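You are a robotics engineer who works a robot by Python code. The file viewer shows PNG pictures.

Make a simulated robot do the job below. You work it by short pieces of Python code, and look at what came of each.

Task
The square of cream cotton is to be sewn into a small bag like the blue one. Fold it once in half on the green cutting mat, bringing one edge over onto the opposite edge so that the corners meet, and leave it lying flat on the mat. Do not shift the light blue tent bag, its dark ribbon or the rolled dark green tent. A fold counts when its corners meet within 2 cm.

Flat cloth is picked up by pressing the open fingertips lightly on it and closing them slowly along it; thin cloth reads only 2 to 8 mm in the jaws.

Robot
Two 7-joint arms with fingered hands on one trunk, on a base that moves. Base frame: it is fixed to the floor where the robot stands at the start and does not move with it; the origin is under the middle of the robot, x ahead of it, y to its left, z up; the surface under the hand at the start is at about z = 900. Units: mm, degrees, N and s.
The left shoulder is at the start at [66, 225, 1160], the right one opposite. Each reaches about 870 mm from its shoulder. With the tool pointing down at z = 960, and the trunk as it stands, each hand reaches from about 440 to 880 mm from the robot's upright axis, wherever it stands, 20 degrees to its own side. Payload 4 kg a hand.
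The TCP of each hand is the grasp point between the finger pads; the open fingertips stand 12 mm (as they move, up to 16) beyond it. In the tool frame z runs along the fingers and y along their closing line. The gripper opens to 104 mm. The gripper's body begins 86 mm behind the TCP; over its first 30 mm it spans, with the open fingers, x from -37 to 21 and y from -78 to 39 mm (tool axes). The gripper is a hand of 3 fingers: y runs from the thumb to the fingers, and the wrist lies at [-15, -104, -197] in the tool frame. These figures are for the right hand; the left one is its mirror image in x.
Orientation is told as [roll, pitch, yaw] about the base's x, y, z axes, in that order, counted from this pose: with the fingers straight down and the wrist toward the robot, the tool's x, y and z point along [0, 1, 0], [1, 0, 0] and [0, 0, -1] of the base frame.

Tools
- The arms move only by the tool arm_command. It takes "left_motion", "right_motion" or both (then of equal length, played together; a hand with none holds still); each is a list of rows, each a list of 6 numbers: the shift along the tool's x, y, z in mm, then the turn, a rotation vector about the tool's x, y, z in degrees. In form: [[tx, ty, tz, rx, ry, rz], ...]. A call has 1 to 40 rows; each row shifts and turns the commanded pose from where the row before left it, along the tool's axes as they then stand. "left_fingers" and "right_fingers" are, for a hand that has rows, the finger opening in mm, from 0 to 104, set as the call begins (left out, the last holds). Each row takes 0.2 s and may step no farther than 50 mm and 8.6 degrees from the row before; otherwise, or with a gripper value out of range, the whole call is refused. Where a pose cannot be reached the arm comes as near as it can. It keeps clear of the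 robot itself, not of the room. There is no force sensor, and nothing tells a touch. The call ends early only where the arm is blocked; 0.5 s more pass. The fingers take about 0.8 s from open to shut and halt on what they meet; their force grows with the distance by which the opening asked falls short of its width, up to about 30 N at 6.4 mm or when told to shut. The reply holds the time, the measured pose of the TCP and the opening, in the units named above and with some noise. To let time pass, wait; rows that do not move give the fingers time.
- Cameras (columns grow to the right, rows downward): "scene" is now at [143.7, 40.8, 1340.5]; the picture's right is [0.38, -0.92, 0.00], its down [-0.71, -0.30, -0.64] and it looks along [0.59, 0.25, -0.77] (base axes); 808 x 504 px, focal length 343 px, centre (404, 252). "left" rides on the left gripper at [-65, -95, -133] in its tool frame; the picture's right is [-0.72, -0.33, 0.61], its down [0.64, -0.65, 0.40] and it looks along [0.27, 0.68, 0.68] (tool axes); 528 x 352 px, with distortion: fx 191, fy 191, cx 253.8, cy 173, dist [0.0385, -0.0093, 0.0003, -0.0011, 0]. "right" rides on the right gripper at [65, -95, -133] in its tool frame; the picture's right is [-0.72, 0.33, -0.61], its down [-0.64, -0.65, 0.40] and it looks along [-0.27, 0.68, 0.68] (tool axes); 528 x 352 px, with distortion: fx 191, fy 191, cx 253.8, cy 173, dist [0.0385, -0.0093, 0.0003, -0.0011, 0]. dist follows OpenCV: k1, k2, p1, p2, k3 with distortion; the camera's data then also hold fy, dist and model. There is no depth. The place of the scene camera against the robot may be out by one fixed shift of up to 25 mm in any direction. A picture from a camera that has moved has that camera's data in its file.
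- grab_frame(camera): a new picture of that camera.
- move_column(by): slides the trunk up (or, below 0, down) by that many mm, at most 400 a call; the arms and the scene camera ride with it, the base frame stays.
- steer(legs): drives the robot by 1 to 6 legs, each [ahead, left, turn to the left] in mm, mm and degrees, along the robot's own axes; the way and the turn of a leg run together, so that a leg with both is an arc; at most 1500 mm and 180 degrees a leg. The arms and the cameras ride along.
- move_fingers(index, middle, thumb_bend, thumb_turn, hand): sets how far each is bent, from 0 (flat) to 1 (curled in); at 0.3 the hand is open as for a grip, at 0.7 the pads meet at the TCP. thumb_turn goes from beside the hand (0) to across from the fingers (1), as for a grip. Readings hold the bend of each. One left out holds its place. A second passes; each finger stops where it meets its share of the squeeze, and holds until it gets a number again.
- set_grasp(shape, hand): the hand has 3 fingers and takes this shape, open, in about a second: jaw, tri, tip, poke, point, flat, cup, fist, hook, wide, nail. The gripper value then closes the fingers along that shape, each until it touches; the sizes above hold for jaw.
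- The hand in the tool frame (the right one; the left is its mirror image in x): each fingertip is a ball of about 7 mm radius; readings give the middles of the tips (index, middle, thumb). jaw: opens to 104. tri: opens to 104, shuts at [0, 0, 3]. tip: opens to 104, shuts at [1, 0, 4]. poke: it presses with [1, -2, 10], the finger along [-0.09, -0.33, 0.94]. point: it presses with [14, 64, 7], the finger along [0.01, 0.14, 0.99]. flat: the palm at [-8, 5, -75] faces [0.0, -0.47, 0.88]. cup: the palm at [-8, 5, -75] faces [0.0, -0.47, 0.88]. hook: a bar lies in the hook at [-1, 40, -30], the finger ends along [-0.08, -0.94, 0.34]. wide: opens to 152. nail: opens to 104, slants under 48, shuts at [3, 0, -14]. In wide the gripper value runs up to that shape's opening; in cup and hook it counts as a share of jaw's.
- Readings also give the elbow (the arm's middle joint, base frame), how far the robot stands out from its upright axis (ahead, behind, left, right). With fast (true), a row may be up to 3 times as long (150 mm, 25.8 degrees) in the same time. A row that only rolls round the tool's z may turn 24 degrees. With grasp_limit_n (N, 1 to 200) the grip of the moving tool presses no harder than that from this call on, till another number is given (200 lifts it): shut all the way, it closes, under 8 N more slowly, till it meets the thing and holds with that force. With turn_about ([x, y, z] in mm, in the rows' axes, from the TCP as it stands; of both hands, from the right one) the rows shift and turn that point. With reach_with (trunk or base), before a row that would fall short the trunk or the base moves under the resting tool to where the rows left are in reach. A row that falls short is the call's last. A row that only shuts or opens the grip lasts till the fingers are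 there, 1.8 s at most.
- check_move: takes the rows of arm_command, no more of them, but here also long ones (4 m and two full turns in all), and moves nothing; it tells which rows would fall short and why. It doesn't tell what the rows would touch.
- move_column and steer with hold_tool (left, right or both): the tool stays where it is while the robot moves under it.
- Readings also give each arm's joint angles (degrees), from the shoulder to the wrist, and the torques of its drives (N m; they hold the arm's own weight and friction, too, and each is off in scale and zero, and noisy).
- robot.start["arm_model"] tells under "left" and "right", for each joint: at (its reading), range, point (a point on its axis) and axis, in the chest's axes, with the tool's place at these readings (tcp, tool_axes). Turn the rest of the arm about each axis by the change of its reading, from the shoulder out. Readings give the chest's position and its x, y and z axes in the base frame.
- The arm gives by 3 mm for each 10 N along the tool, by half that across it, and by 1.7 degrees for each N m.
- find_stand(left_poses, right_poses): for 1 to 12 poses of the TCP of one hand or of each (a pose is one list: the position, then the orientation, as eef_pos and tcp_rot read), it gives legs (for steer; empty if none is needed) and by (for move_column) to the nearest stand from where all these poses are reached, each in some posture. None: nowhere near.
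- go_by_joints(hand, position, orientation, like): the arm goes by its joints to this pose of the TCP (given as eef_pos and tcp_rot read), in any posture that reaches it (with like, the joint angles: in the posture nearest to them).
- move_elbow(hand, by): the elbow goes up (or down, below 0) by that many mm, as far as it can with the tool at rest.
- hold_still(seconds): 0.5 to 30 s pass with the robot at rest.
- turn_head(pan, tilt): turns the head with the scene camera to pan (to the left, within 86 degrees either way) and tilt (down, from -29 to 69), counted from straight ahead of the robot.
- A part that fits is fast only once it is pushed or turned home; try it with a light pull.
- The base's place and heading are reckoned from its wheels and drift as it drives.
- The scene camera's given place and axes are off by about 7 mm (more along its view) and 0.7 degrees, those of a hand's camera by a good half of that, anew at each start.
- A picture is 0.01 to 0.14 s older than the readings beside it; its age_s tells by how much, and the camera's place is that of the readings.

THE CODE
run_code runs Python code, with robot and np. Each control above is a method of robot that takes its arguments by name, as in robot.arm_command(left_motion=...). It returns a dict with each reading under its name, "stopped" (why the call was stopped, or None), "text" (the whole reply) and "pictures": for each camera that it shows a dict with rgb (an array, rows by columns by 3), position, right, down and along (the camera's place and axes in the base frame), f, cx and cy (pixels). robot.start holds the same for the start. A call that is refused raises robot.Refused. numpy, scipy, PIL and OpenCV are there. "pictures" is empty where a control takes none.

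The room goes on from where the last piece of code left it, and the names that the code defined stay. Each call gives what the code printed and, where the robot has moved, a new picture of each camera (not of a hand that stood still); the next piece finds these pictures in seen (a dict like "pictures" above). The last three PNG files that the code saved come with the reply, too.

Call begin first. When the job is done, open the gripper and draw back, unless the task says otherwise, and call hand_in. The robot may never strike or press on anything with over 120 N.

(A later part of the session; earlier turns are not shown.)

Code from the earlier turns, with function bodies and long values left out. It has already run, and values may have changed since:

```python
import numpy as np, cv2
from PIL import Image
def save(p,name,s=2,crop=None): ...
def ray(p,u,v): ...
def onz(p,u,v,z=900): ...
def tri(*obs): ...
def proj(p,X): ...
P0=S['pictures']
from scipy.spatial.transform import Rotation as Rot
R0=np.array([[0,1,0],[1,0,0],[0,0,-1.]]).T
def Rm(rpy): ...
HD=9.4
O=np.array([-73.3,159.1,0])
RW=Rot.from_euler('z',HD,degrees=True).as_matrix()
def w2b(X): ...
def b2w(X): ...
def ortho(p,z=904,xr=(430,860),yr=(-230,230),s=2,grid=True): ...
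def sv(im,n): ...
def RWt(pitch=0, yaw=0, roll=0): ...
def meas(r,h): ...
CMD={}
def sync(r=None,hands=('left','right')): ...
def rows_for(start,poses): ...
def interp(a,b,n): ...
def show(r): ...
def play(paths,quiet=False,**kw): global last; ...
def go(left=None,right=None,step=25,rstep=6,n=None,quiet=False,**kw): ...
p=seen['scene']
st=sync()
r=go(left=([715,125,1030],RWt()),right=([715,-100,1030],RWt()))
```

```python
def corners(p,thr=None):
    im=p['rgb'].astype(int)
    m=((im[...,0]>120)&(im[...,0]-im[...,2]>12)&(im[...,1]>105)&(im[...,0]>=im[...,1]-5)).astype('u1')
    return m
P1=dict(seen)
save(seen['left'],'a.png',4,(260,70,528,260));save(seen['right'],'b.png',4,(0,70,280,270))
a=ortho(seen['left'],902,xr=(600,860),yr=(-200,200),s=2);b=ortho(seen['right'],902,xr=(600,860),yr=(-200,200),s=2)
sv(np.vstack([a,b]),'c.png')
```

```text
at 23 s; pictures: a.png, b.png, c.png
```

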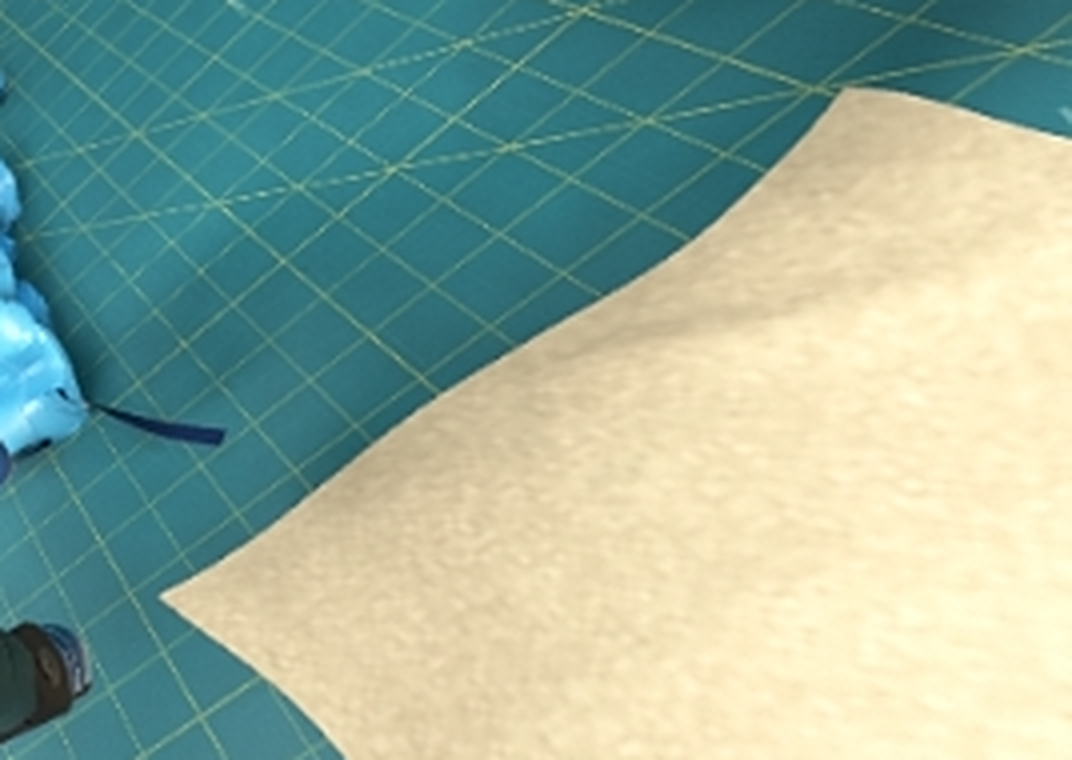

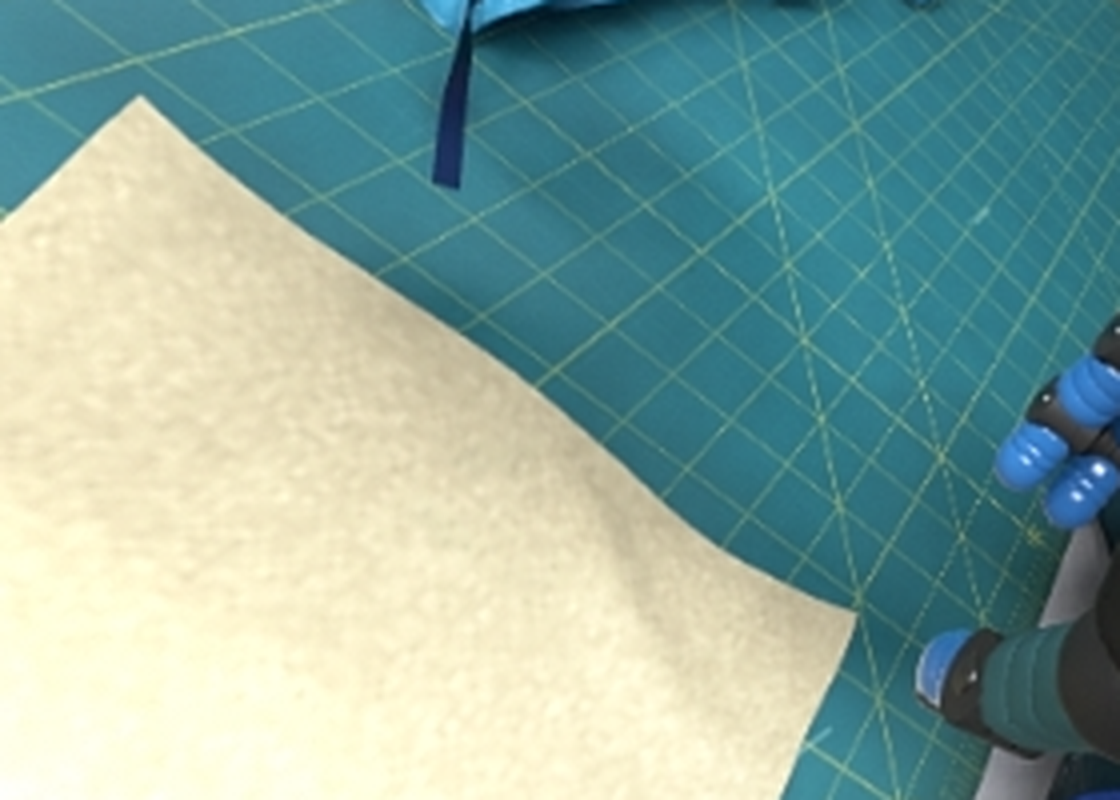

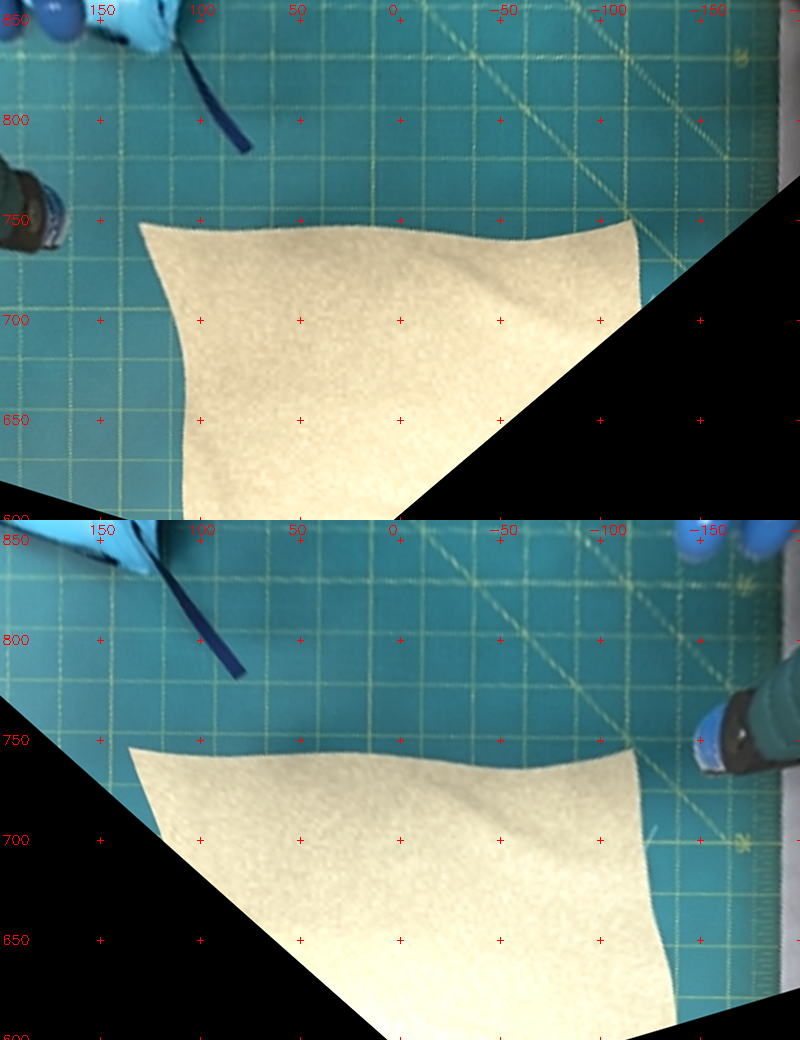

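```python
r=go(left=([721,106,930],RWt(1.5)),right=([719,-99,930],RWt(0.7)),step=15,left_fingers=32,right_fingers=32)
def tipsW(r,h):
    p,R=meas(r,h);return p+np.array(r[h+'_fingertips'])@R.T
def rep(r,hs=('left','right')):
    for h in hs:
        p,R=meas(r,h)
        print(h[0],'cmd',CMD[h][0],'err',p-CMD[h][0],'tipz',tipsW(r,h)[:,2],'w',r[h+'_gripper_width'],'tq',np.array(r[h+'_joint torques'])[[0,1,2,3,5]],'bend',r[h+'_bend'])
rep(r)
for z in (924,920,918,916):
    r=go(left=[721,106,z],right=[719,-99,z],n=2,quiet=True);rep(r)
```

```text
left pos [719.8 104.4 933.1] err [-1.2 -1.6  3.1] rpy [ 0.  -1.4 -0.1] w 31.9 tips [[-6.2, 22.9, 4.3], [11.5, 23.4, 3.5], [-0.5, -23.8, 3.3]]
right pos [721.5 -99.  928.3] err [ 2.5  0.  -1.7] rpy [-0.1 -0.8  0.3] w 31.0 tips [[6.6, 22.6, 3.7], [-11.5, 22.8, 4.7], [0.4, -24.6, 2.7]]
l cmd [721. 106. 930.] err [-1.2 -1.6  3.1] tipz [929.4 930.2 929.2] w 31.9 tq [18.6  6.8  6.6  2.1  0.6] bend [0.58, 0.57, 0.58, 1.0]
r cmd [719. -99. 930.] err [ 2.5  0.  -1.7] tipz [924.9 923.9 925.3] w 31.0 tq [19.5  4.9  5.4  6.2  0.5] bend [0.58, 0.58, 0.59, 1.0]
l cmd [721. 106. 924.] err [-0.9 -1.   2.9] tipz [923.1 923.9 923.1] w 31.9 tq [18.5  6.   6.4  2.   0.6] bend [0.58, 0.57, 0.58, 1.0]
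r cmd [719. -99. 924.] err [ 2.2  0.2 -0.4] tipz [920.2 919.2 920.6] w 31.0 tq [19.8  3.8  5.1  6.4  0.6] bend [0.58, 0.58, 0.59, 1.0]
l cmd [721. 106. 920.] err [ 1.5 -1.7  2.9] tipz [919.1 919.9 919.1] w 31.9 tq [18.6  6.2  6.7  2.   0.6] bend [0.58, 0.57, 0.58, 1.0]
r cmd [719. -99. 920.] err [ 1.1  0.8 -0.6] tipz [916.  915.  916.4] w 31.0 tq [20.5  3.6  5.4  5.3  0.5] bend [0.58, 0.58, 0.59, 1.0]
l cmd [721. 106. 918.] err [-1.8 -0.4  1.7] tipz [915.9 916.7 915.9] w 31.9 tq [18.6  6.7  6.3  2.5  0.4] bend [0.58, 0.57, 0.58, 1.0]
r cmd [719. -99. 918.] err [ 2.3  1.5 -0.1] tipz [914.5 913.5 914.9] w 31.0 tq [20.   4.   4.8  6.   0.5] bend [0.58, 0.58, 0.59, 1.0]
l cmd [721. 106. 916.] err [-0.6 -1.3  4.1] tipz [916.3 917.1 916.3] w 31.9 tq [18.5  7.   5.9  2.5  0.6] bend [0.58, 0.57, 0.58, 1.0]
r cmd [719. -99. 916.] err [ 2.2  0.7 -0.1] tipz [912.5 911.5 912.9] w 31.0 tq [19.8  3.9  5.1  6.3  0.5] bend [0.58, 0.58, 0.59, 1.0]
at 28 s; pictures: scene, right, left
```

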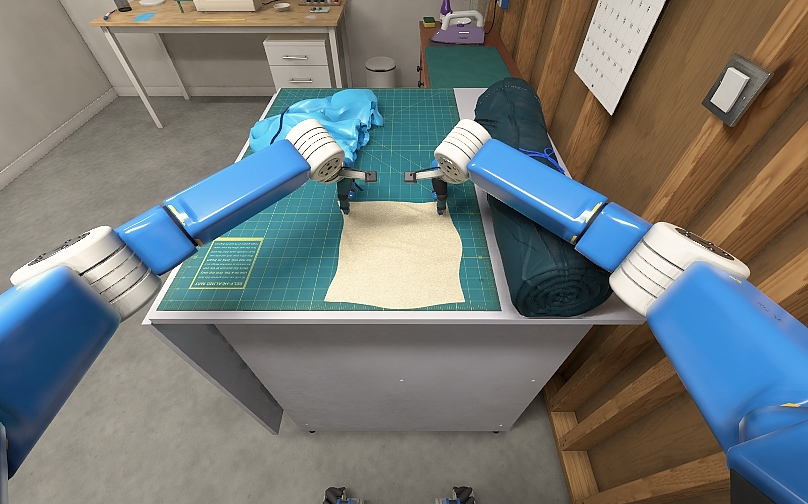

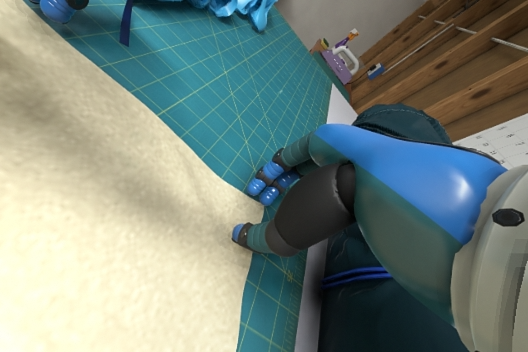

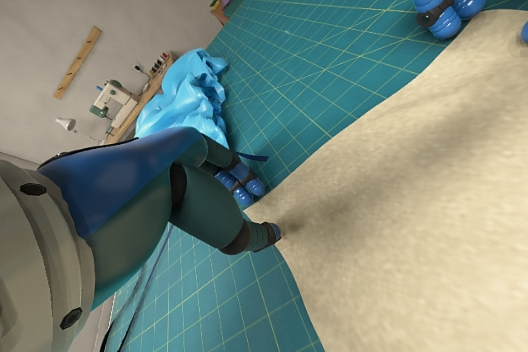

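```python
print(b2w(last['right_elbow']),b2w(last['left_elbow']))
def avg(n=3,hs=('left','right')):
    rs=[robot.hold_still(seconds=0.5) for _ in range(n)]
    for h in hs:
        p=np.mean([meas(r,h)[0] for r in rs],0)
        print(h[0],'cmd',CMD[h][0],'err',p-CMD[h][0],'tipz',np.mean([tipsW(r,h)[:,2] for r in rs],0),'w',rs[-1][h+'_gripper_width'],'tq',np.mean([r[h+'_joint torques'] for r in rs],0)[[0,1,2,3,5]],'tips',rs[-1][h+'_fingertips'])
    return rs[-1]
avg()
for z in (914,912):
    r=go(left=[721,106,z-2],right=[718,-99,z],n=2,quiet=True);avg()
```

```text
[ 362.  -321.6 1103.2] [ 365.2  328.5 1103.6]
l cmd [721. 106. 916.] err [ 0.2 -1.9  3.4] tipz [915.6 916.4 915.6] w 31.9 tq [18.7  6.3  6.3  2.4  0.5] tips [[-6.2, 22.9, 4.3], [11.5, 23.4, 3.5], [-0.5, -23.8, 3.3]]
r cmd [719. -99. 916.] err [ 3.2 -0.5 -1.1] tipz [911.5 910.5 911.8] w 31.0 tq [19.5  4.2  5.3  5.8  0.5] tips [[6.6, 22.6, 3.7], [-11.5, 22.8, 4.7], [0.4, -24.6, 2.7]]
l cmd [721. 106. 912.] err [-0.8  0.3  3.9] tipz [912.1 912.9 912.1] w 31.9 tq [18.8  6.2  6.6  2.3  0.5] tips [[-6.2, 22.9, 4.3], [11.5, 23.4, 3.5], [-0.5, -23.8, 3.3]]
r cmd [718. -99. 914.] err [2.5 0.8 1.1] tipz [911.7 910.7 912.1] w 31.9 tq [19.2  3.8  5.1  5.9  0.5] tips [[6.6, 22.6, 3.7], [-11.5, 22.8, 4.7], [0.4, -24.6, 2.7]]
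l cmd [721. 106. 910.] err [-0.7 -1.6  5.5] tipz [911.6 912.5 911.9] w 30.8 tq [16.8  5.9  5.4  2.   0.4] tips [[-6.2, 22.9, 4.3], [11.5, 23.4, 3.5], [0.0, -23.1, 2.9]]
r cmd [718. -99. 912.] err [1.8 0.1 1.4] tipz [910.4 909.7 911.3] w 23.7 tq [16.8  3.5  3.8  5.5  0.1] tips [[5.5, 16.9, 3.6], [-11.4, 18.0, 4.2], [0.8, -16.8, 1.9]]
at 35 s; pictures: scene, right, left
```

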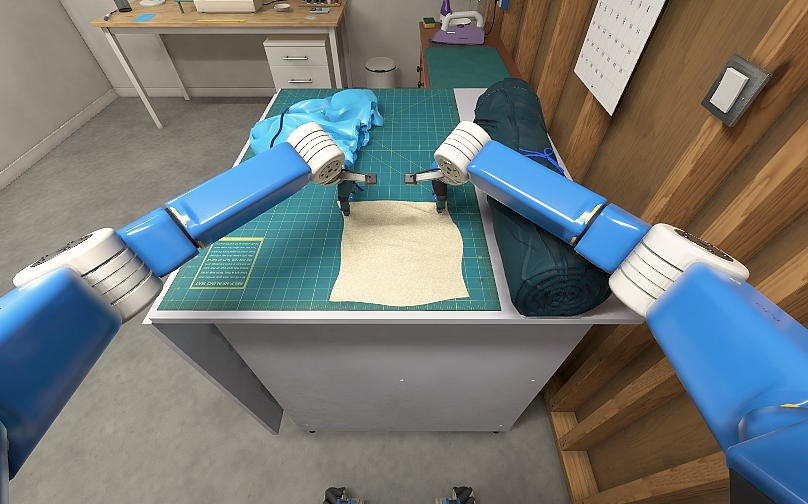

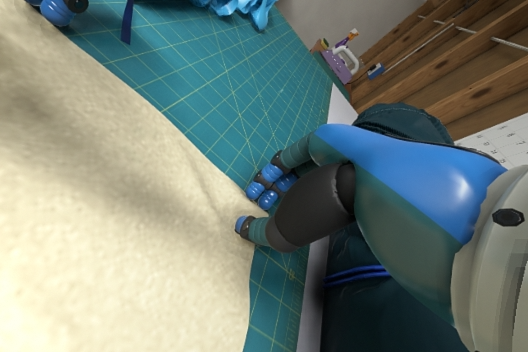

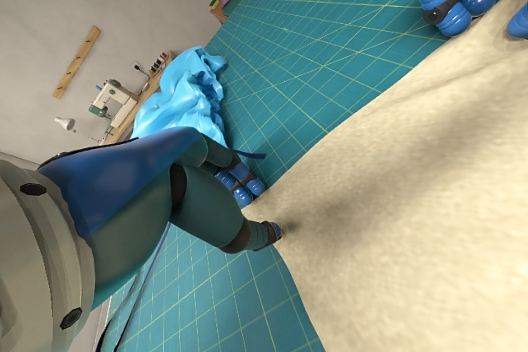

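```python
Z=[[0,0,0,0,0,0]]
def fing(l=None,r=None,n=2,**kw):
    a={}
    if l is not None: a.update(left_motion=Z*n,left_fingers=l)
    if r is not None: a.update(right_motion=Z*n,right_fingers=r)
    return robot.arm_command(**a,**kw)
for w in (27,22,17,12,7,0):
    r=fing(w,w);print(w);rep(r)
def zoom(ps=None,s=5):
    ps=ps or {c:robot.grab_frame(camera=c)['pictures'][c] for c in('left','right')}
    a=ps['left']['rgb'][140:290,190:340];b=ps['right']['rgb'][140:290,170:320]
    im=np.hstack([a,b]);Image.fromarray(im).resize((im.shape[1]*s,im.shape[0]*s),Image.LANCZOS).save('z.png')
zoom()
```

```text
27
l cmd [721. 106. 910.] err [-0.7 -1.6  5.2] tipz [912.5 911.4 911.7] w 26.9 tq [16.8  6.3  5.4  2.   0.2] bend [0.6, 0.6, 0.6, 1.0]
r cmd [718. -99. 912.] err [ 1.8 -0.1  1.7] tipz [909.7 910.  910.1] w 25.8 tq [16.9  3.   2.9  5.  -0.1] bend [0.59, 0.59, 0.61, 1.0]
22
l cmd [721. 106. 910.] err [-0.7 -1.2  3.7] tipz [909.8 910.  911.3] w 20.9 tq [18.2  5.6  5.9  2.   0.4] bend [0.62, 0.62, 0.62, 1.0]
r cmd [718. -99. 912.] err [2.5 1.6 0.1] tipz [909.8 909.4 911.5] w 16.5 tq [18.2  3.7  4.3  5.5  0.2] bend [0.69, 0.66, 0.65, 1.0]
17
l cmd [721. 106. 910.] err [-0.6 -1.3  3.8] tipz [910.1 910.1 910.1] w 16.2 tq [17.9  6.3  5.9  1.9  0.3] bend [0.64, 0.64, 0.64, 1.0]
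r cmd [718. -99. 912.] err [3.  0.1 1.8] tipz [910.2 910.1 911.8] w 17.7 tq [16.4  3.2  3.7  5.2 -0.1] bend [0.63, 0.64, 0.63, 1.0]
12
l cmd [721. 106. 910.] err [-0.7 -1.3  3.9] tipz [910.4 910.1 910.4] w 10.3 tq [18.1  5.3  5.5  1.7  0.4] bend [0.66, 0.65, 0.66, 1.0]
r cmd [718. -99. 912.] err [1.5 0.9 1.3] tipz [910.2 911.5 911.6] w 7.0 tq [18.2  3.8  4.4  5.7  0.1] bend [0.7, 0.7, 0.68, 1.0]
7
l cmd [721. 106. 910.] err [-0.7 -1.4  3.5] tipz [909.7 910.4 911.4] w 7.9 tq [18.4  6.4  6.1  1.8  0.4] bend [0.68, 0.68, 0.68, 1.0]
r cmd [718. -99. 912.] err [2.3 0.2 1.5] tipz [909.6 909.4 911.7] w 8.0 tq [16.6  2.9  3.4  5.  -0.1] bend [0.67, 0.67, 0.67, 1.0]
0
l cmd [721. 106. 910.] err [-2.5 -0.2  4.7] tipz [911.7 909.7 910.6] w 0.0 tq [17.2  5.8  5.6  1.2  0.2] bend [0.69, 0.71, 0.7, 1.0]
r cmd [718. -99. 912.] err [1.5 1.  4. ] tipz [910.8 910.4 911.3] w 0.2 tq [16.2  3.2  3.4  4.1 -0.1] bend [0.68, 0.71, 0.7, 1.0]
at 41 s; pictures: scene, right, left, z.png
```

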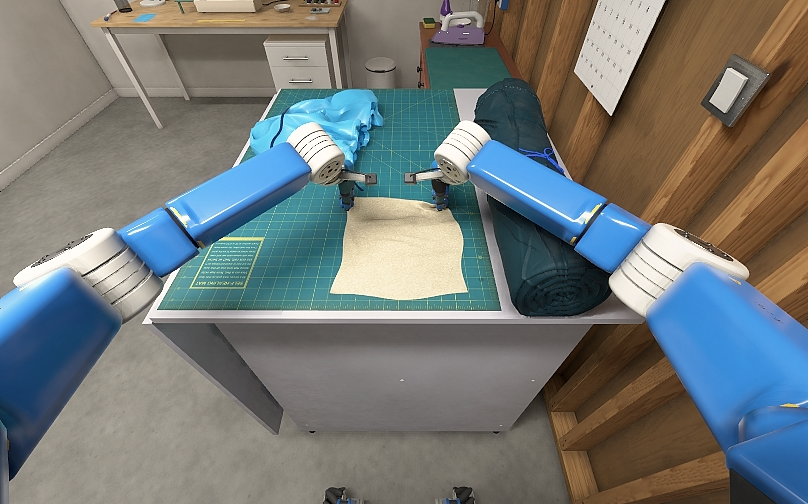

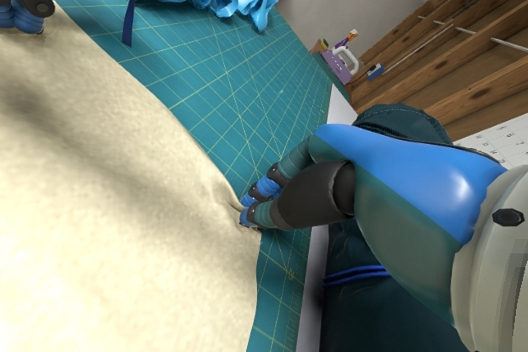

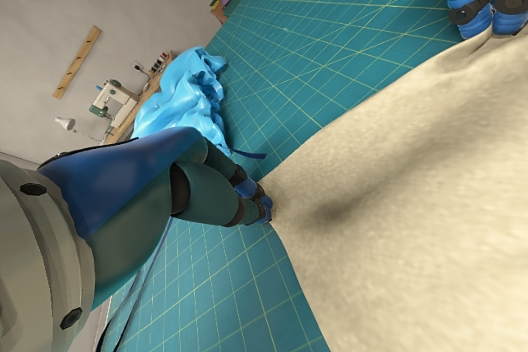

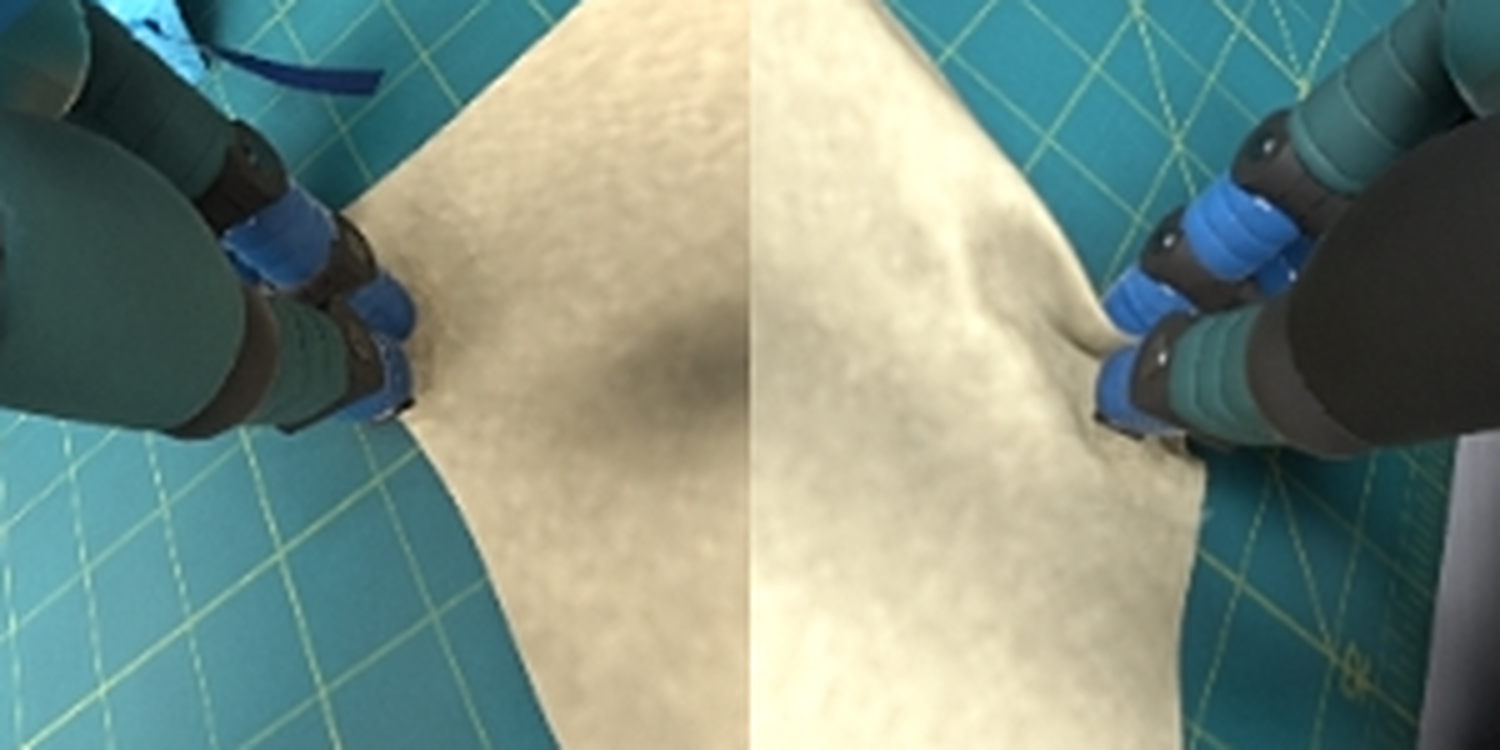

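```python
r=go(left=[719,106,937],right=[716,-99,939],step=5)
zoom()
```

```text
left pos [717.6 104.7 939.6] err [-1.4 -1.3  2.6] rpy [-0.  -1.3 -0.1] w 0.0 tips [[-5.9, 0.8, 3.0], [11.1, 4.1, 4.2], [2.1, 2.4, 0.9]]
right pos [717.8 -99.  938.4] err [ 1.8  0.  -0.6] rpy [-0.1 -0.7  0.3] w 0.2 tips [[6.8, 4.5, 5.0], [-12.4, 1.3, 5.1], [-0.5, -6.0, 3.3]]
at 46 s; pictures: scene, right, left, z.png
```

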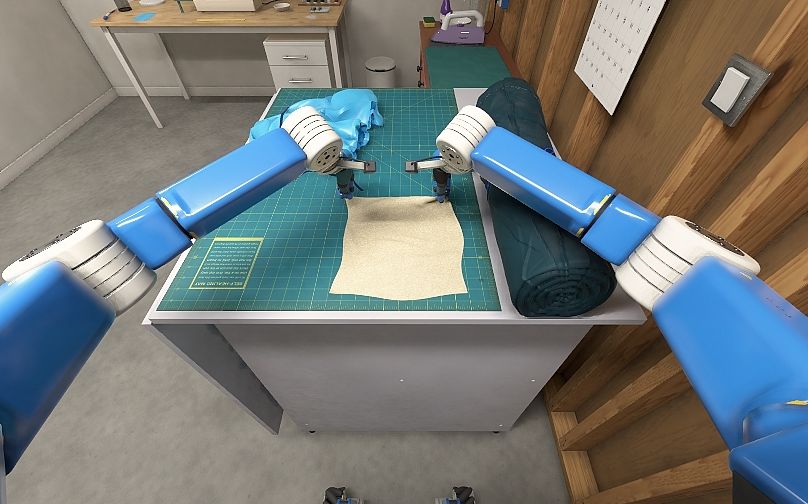

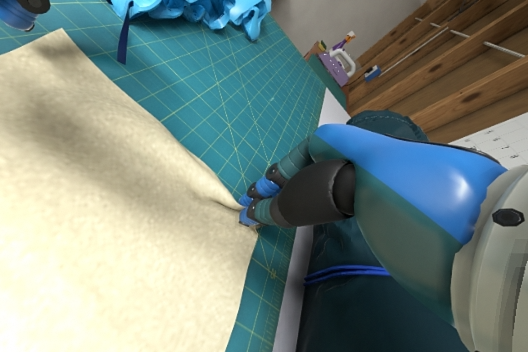

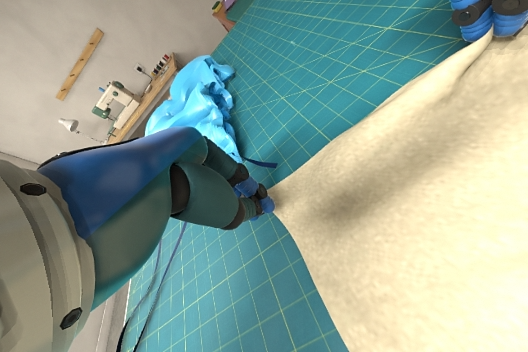

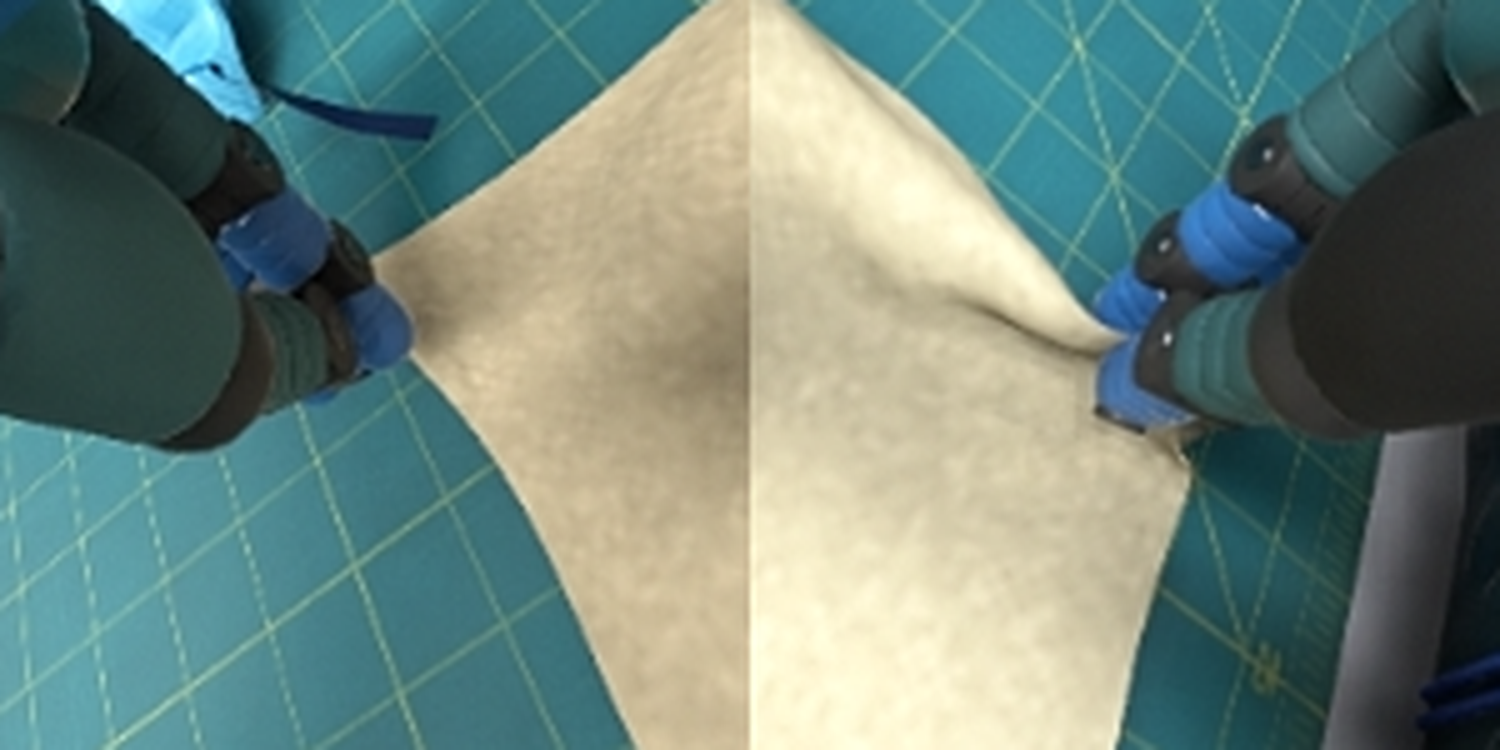

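```python
r=go(left=([719,140,965],RWt(0)),step=12,left_fingers=40)
g={c:robot.grab_frame(camera=c)['pictures'][c] for c in('left','right')}
a=ortho(g['left'],904,xr=(620,860),yr=(-160,200),s=2.5);b=ortho(g['right'],904,xr=(620,860),yr=(-160,200),s=2.5)
sv(np.vstack([a,b]),'c.png')
```

```text
left pos [718.  139.1 969. ] err [-1.  -0.9  4. ] rpy [-0.1 -0.1 -0. ] w 39.1 tips [[-6.0, 27.1, 4.1], [11.2, 27.7, 4.3], [0.2, -28.1, 2.9]]
right pos [717.6 -98.8 938. ] err [ 1.6  0.2 -1. ] rpy [-0.1 -0.7  0.3] w 0.2 tips [[6.8, 4.5, 5.0], [-12.4, 1.3, 5.1], [-0.5, -6.0, 3.3]]
at 50 s; pictures: scene, left, c.png
```

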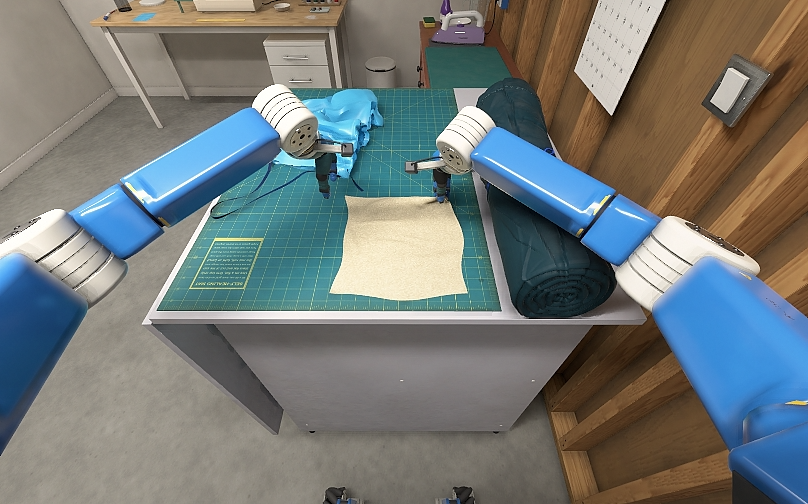

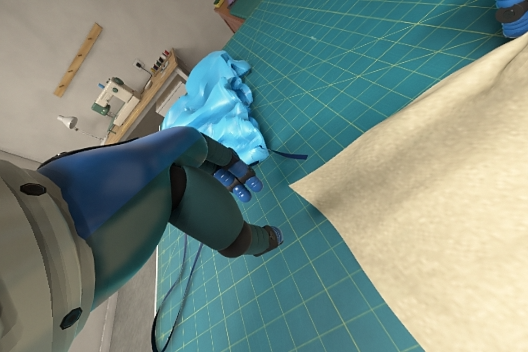

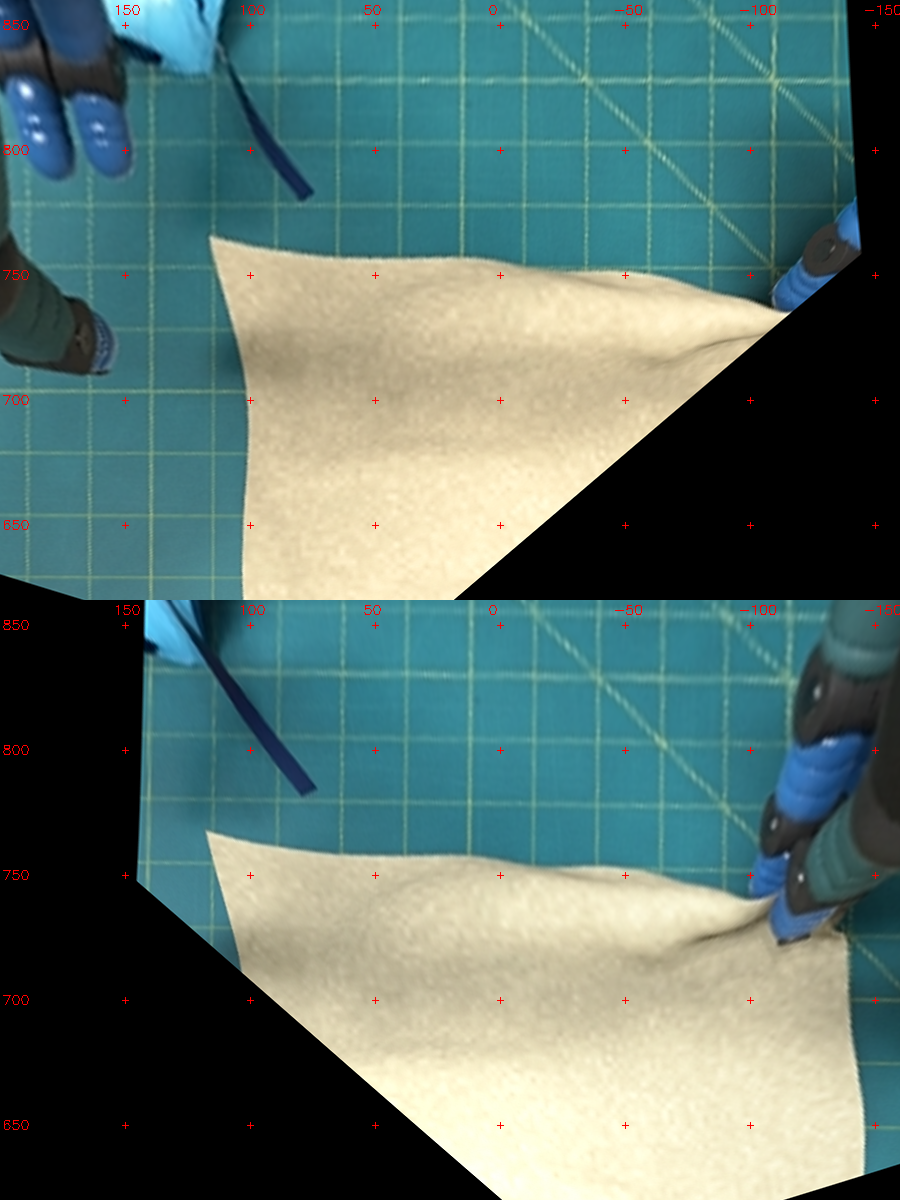

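```python
r=go(left=([728,91,925],RWt(0.5)),step=12,left_fingers=36,quiet=True);avg(2,('left',))
for z in (913,910,908.5):
    r=go(left=[728,91,z],step=3,quiet=True);avg(2,('left',))
zoom()
```

```text
l cmd [728.  91. 925.] err [-0.4 -3.1  4.2] tipz [925.1 925.6 925.8] w 36.5 tq [19.1  6.2  6.3  2.3  0.6] tips [[-5.8, 24.6, 4.3], [11.1, 25.5, 3.8], [0.1, -26.8, 3.2]]
l cmd [728.  91. 913.] err [-0.3 -2.7  2.7] tipz [911.6 912.1 912.2] w 36.5 tq [19.3  6.   6.1  2.3  0.5] tips [[-5.8, 24.6, 4.3], [11.1, 25.5, 3.8], [0.1, -26.8, 3.2]]
l cmd [728.  91. 910.] err [ 0.5 -2.6  4. ] tipz [909.9 910.4 910.6] w 34.5 tq [17.5  5.2  5.4  1.7  0.3] tips [[-5.8, 24.6, 4.3], [11.1, 25.5, 3.8], [0.1, -26.8, 3.2]]
l cmd [728.   91.  908.5] err [-0.2 -4.1  4.9] tipz [910.4 910.2 911.7] w 25.0 tq [17.5  5.2  5.2  1.6  0.3] tips [[-5.4, 17.2, 3.5], [10.4, 18.8, 3.1], [0.0, -15.8, 1.3]]
at 62 s; pictures: scene, left, z.png
```

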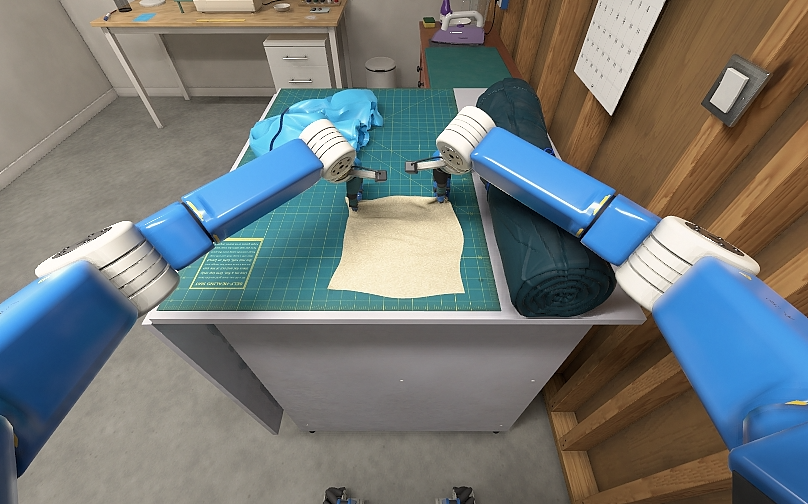

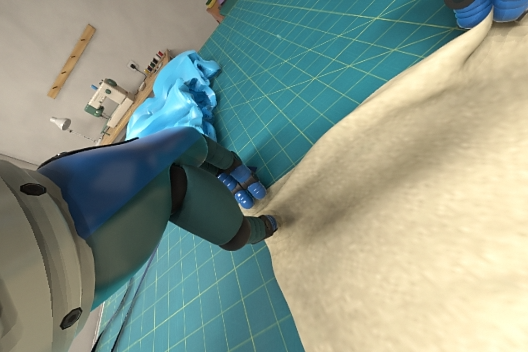

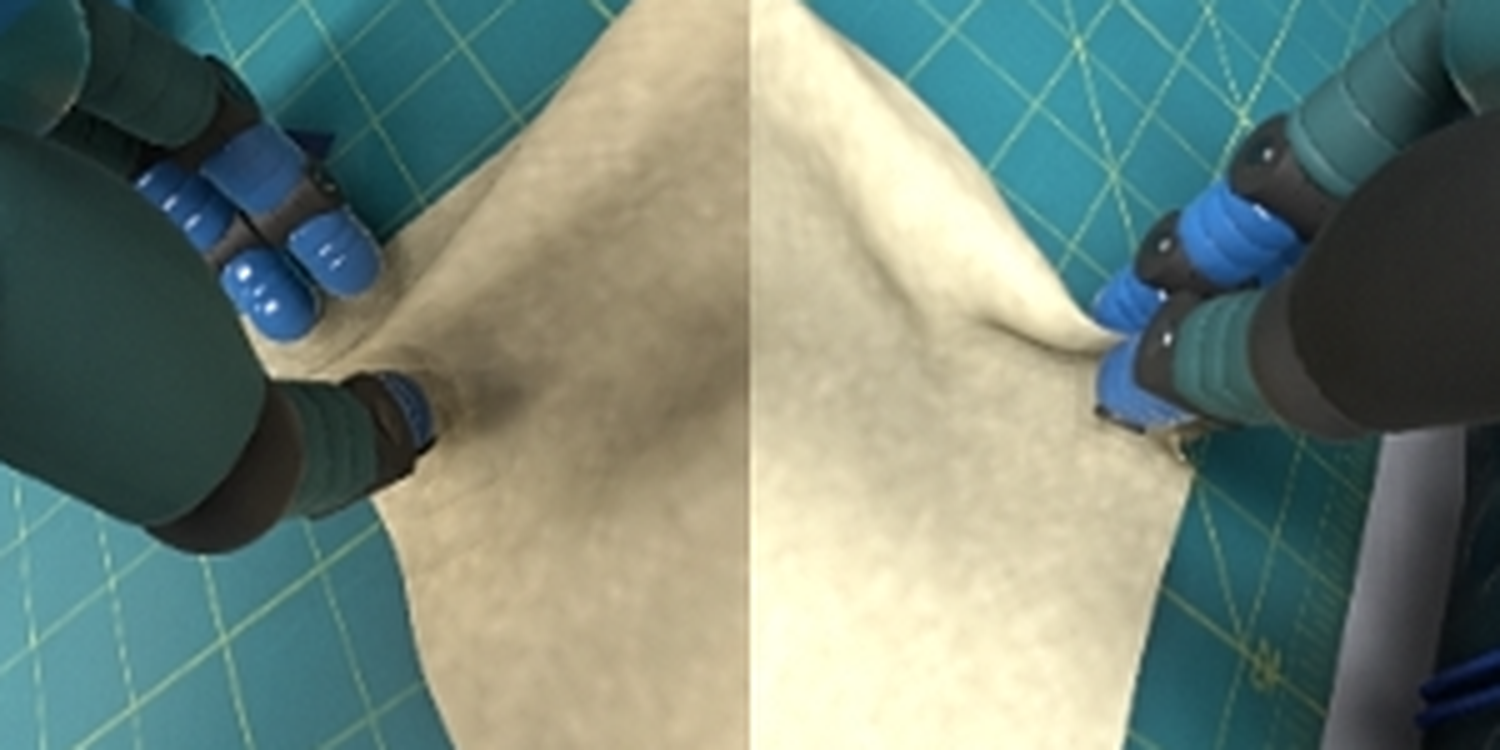

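```python
for w in (21,16,11,6,0):
    r=fing(w,None);print(w);rep(r,('left',))
zoom();import shutil;shutil.copy('z.png','y.png')
r=go(left=[724,93,936],step=5)
zoom()
```

```text
21
l cmd [728.   91.  908.5] err [-0.1 -4.   5.1] tipz [911.2 911.4 911.8] w 17.7 tq [16.9  5.5  5.   1.8  0.2] bend [0.65, 0.64, 0.63, 1.0]
16
l cmd [728.   91.  908.5] err [ 0.1 -2.7  6.1] tipz [910.3 912.4 911.8] w 15.4 tq [16.4  6.1  5.   1.8  0.2] bend [0.65, 0.64, 0.64, 1.0]
11
l cmd [728.   91.  908.5] err [-0.5 -0.6  4.4] tipz [910.6 911.3 912. ] w 8.6 tq [17.3  5.7  5.1  1.9  0.2] bend [0.7, 0.7, 0.68, 1.0]
6
l cmd [728.   91.  908.5] err [-0.1 -2.5  5. ] tipz [909.4 910.3 911.5] w 4.0 tq [16.8  4.7  4.7  1.6  0.2] bend [0.7, 0.69, 0.72, 1.0]
0
l cmd [728.   91.  908.5] err [-0.2 -2.9  5.1] tipz [909.6 911.8 911.9] w 0.8 tq [16.2  5.4  5.1  1.5  0.1] bend [0.7, 0.71, 0.7, 1.0]
left pos [723.9  90.6 939.6] err [-0.1 -2.4  3.6] rpy [-0.  -0.3 -0.2] w 0.0 tips [[-6.7, 6.5, 4.1], [10.0, 3.9, 1.8], [1.4, -3.5, 2.0]]
right pos [717.7 -99.3 938.1] err [ 1.7 -0.3 -0.9] rpy [-0.2 -0.8  0.3] w 0.2 tips [[6.8, 4.5, 5.0], [-12.4, 1.3, 5.1], [-0.5, -6.0, 3.3]]
at 72 s; pictures: scene, left, y.png, z.png
```

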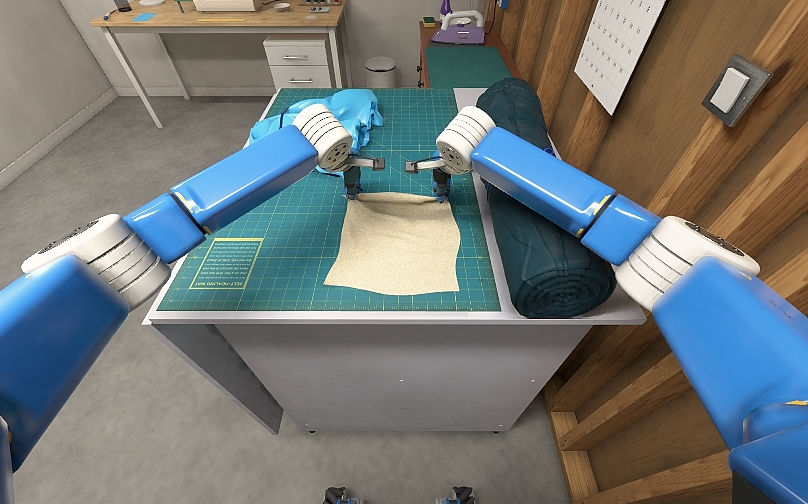

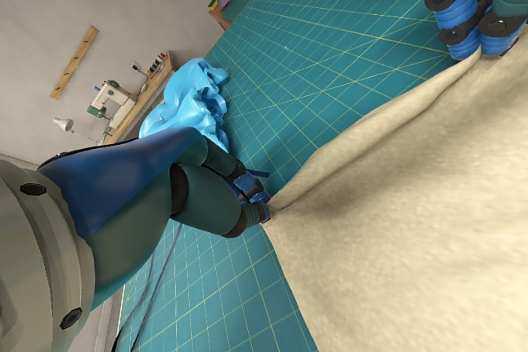

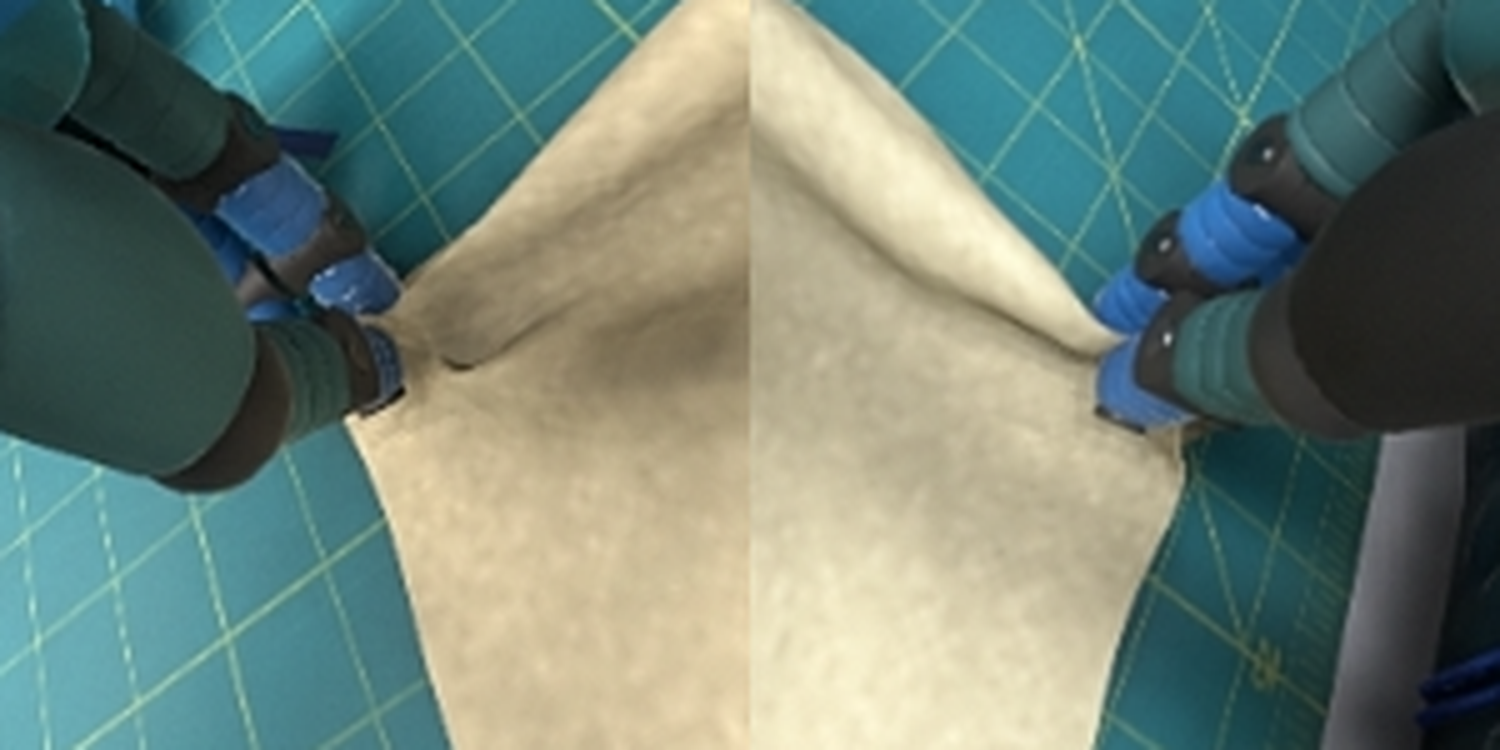

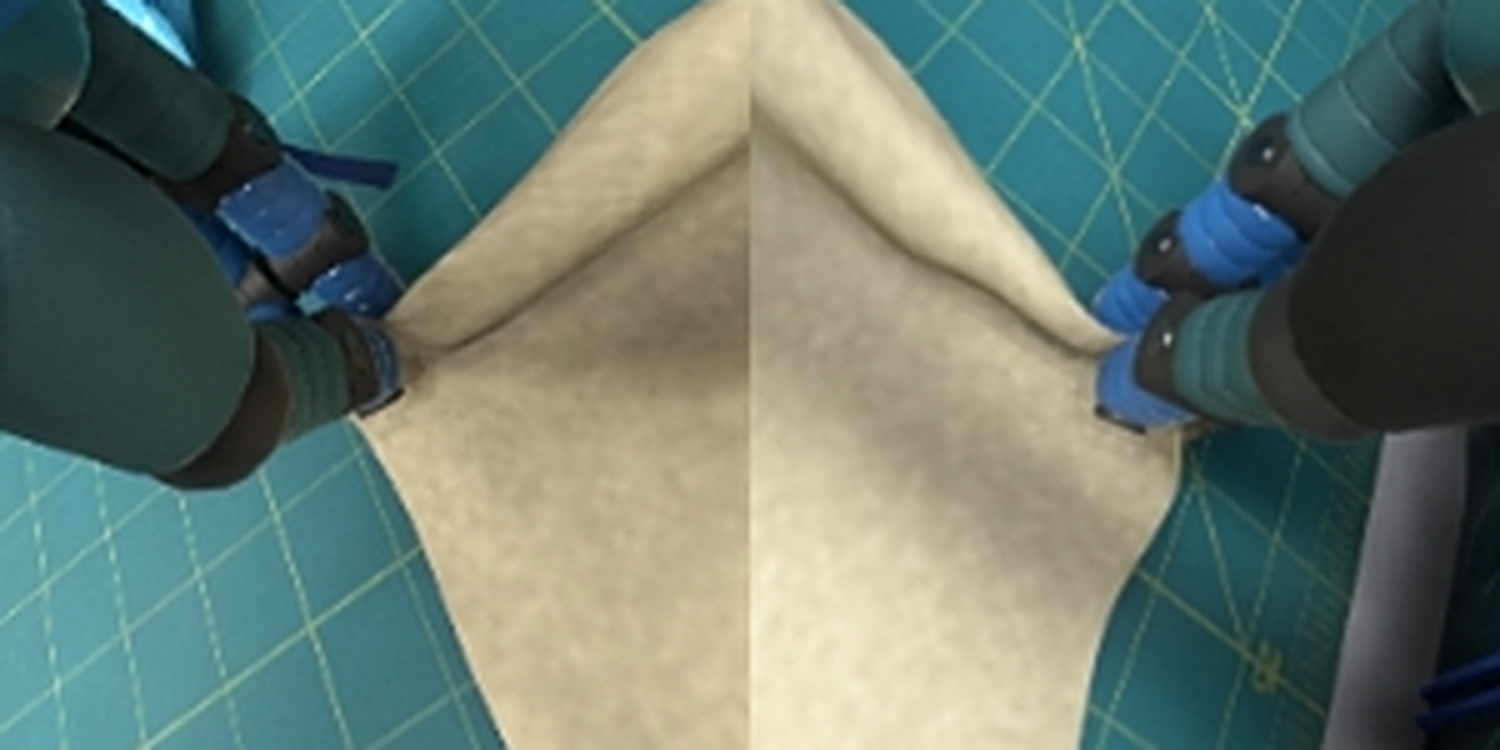

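```python
def gridmask(im):
    g=im[...,0].astype('f4');hp=g-cv2.medianBlur(im[...,0].copy(),15).astype('f4')
    mat=(cv2.medianBlur(im[...,2].copy(),15).astype(int)-cv2.medianBlur(im[...,0].copy(),15))>35
    return np.clip(hp,0,40)*cv2.erode(mat.astype('u1'),np.ones((9,9)))
sc=robot.grab_frame(camera='scene')['pictures']['scene']
def fixs(p,d=(-15,-20,0)):
    q=dict(p);q['position']=np.array(p['position'])+RW@np.array(d,float);return q
sv(ortho(fixs(sc),904,xr=(430,860),yr=(-230,230),s=2.5),'a.png')
sv(ortho(P0['left'],903,xr=(430,860),yr=(-230,230),s=2.5),'b.png')
```

```text
at 74 s; pictures: a.png, b.png
```

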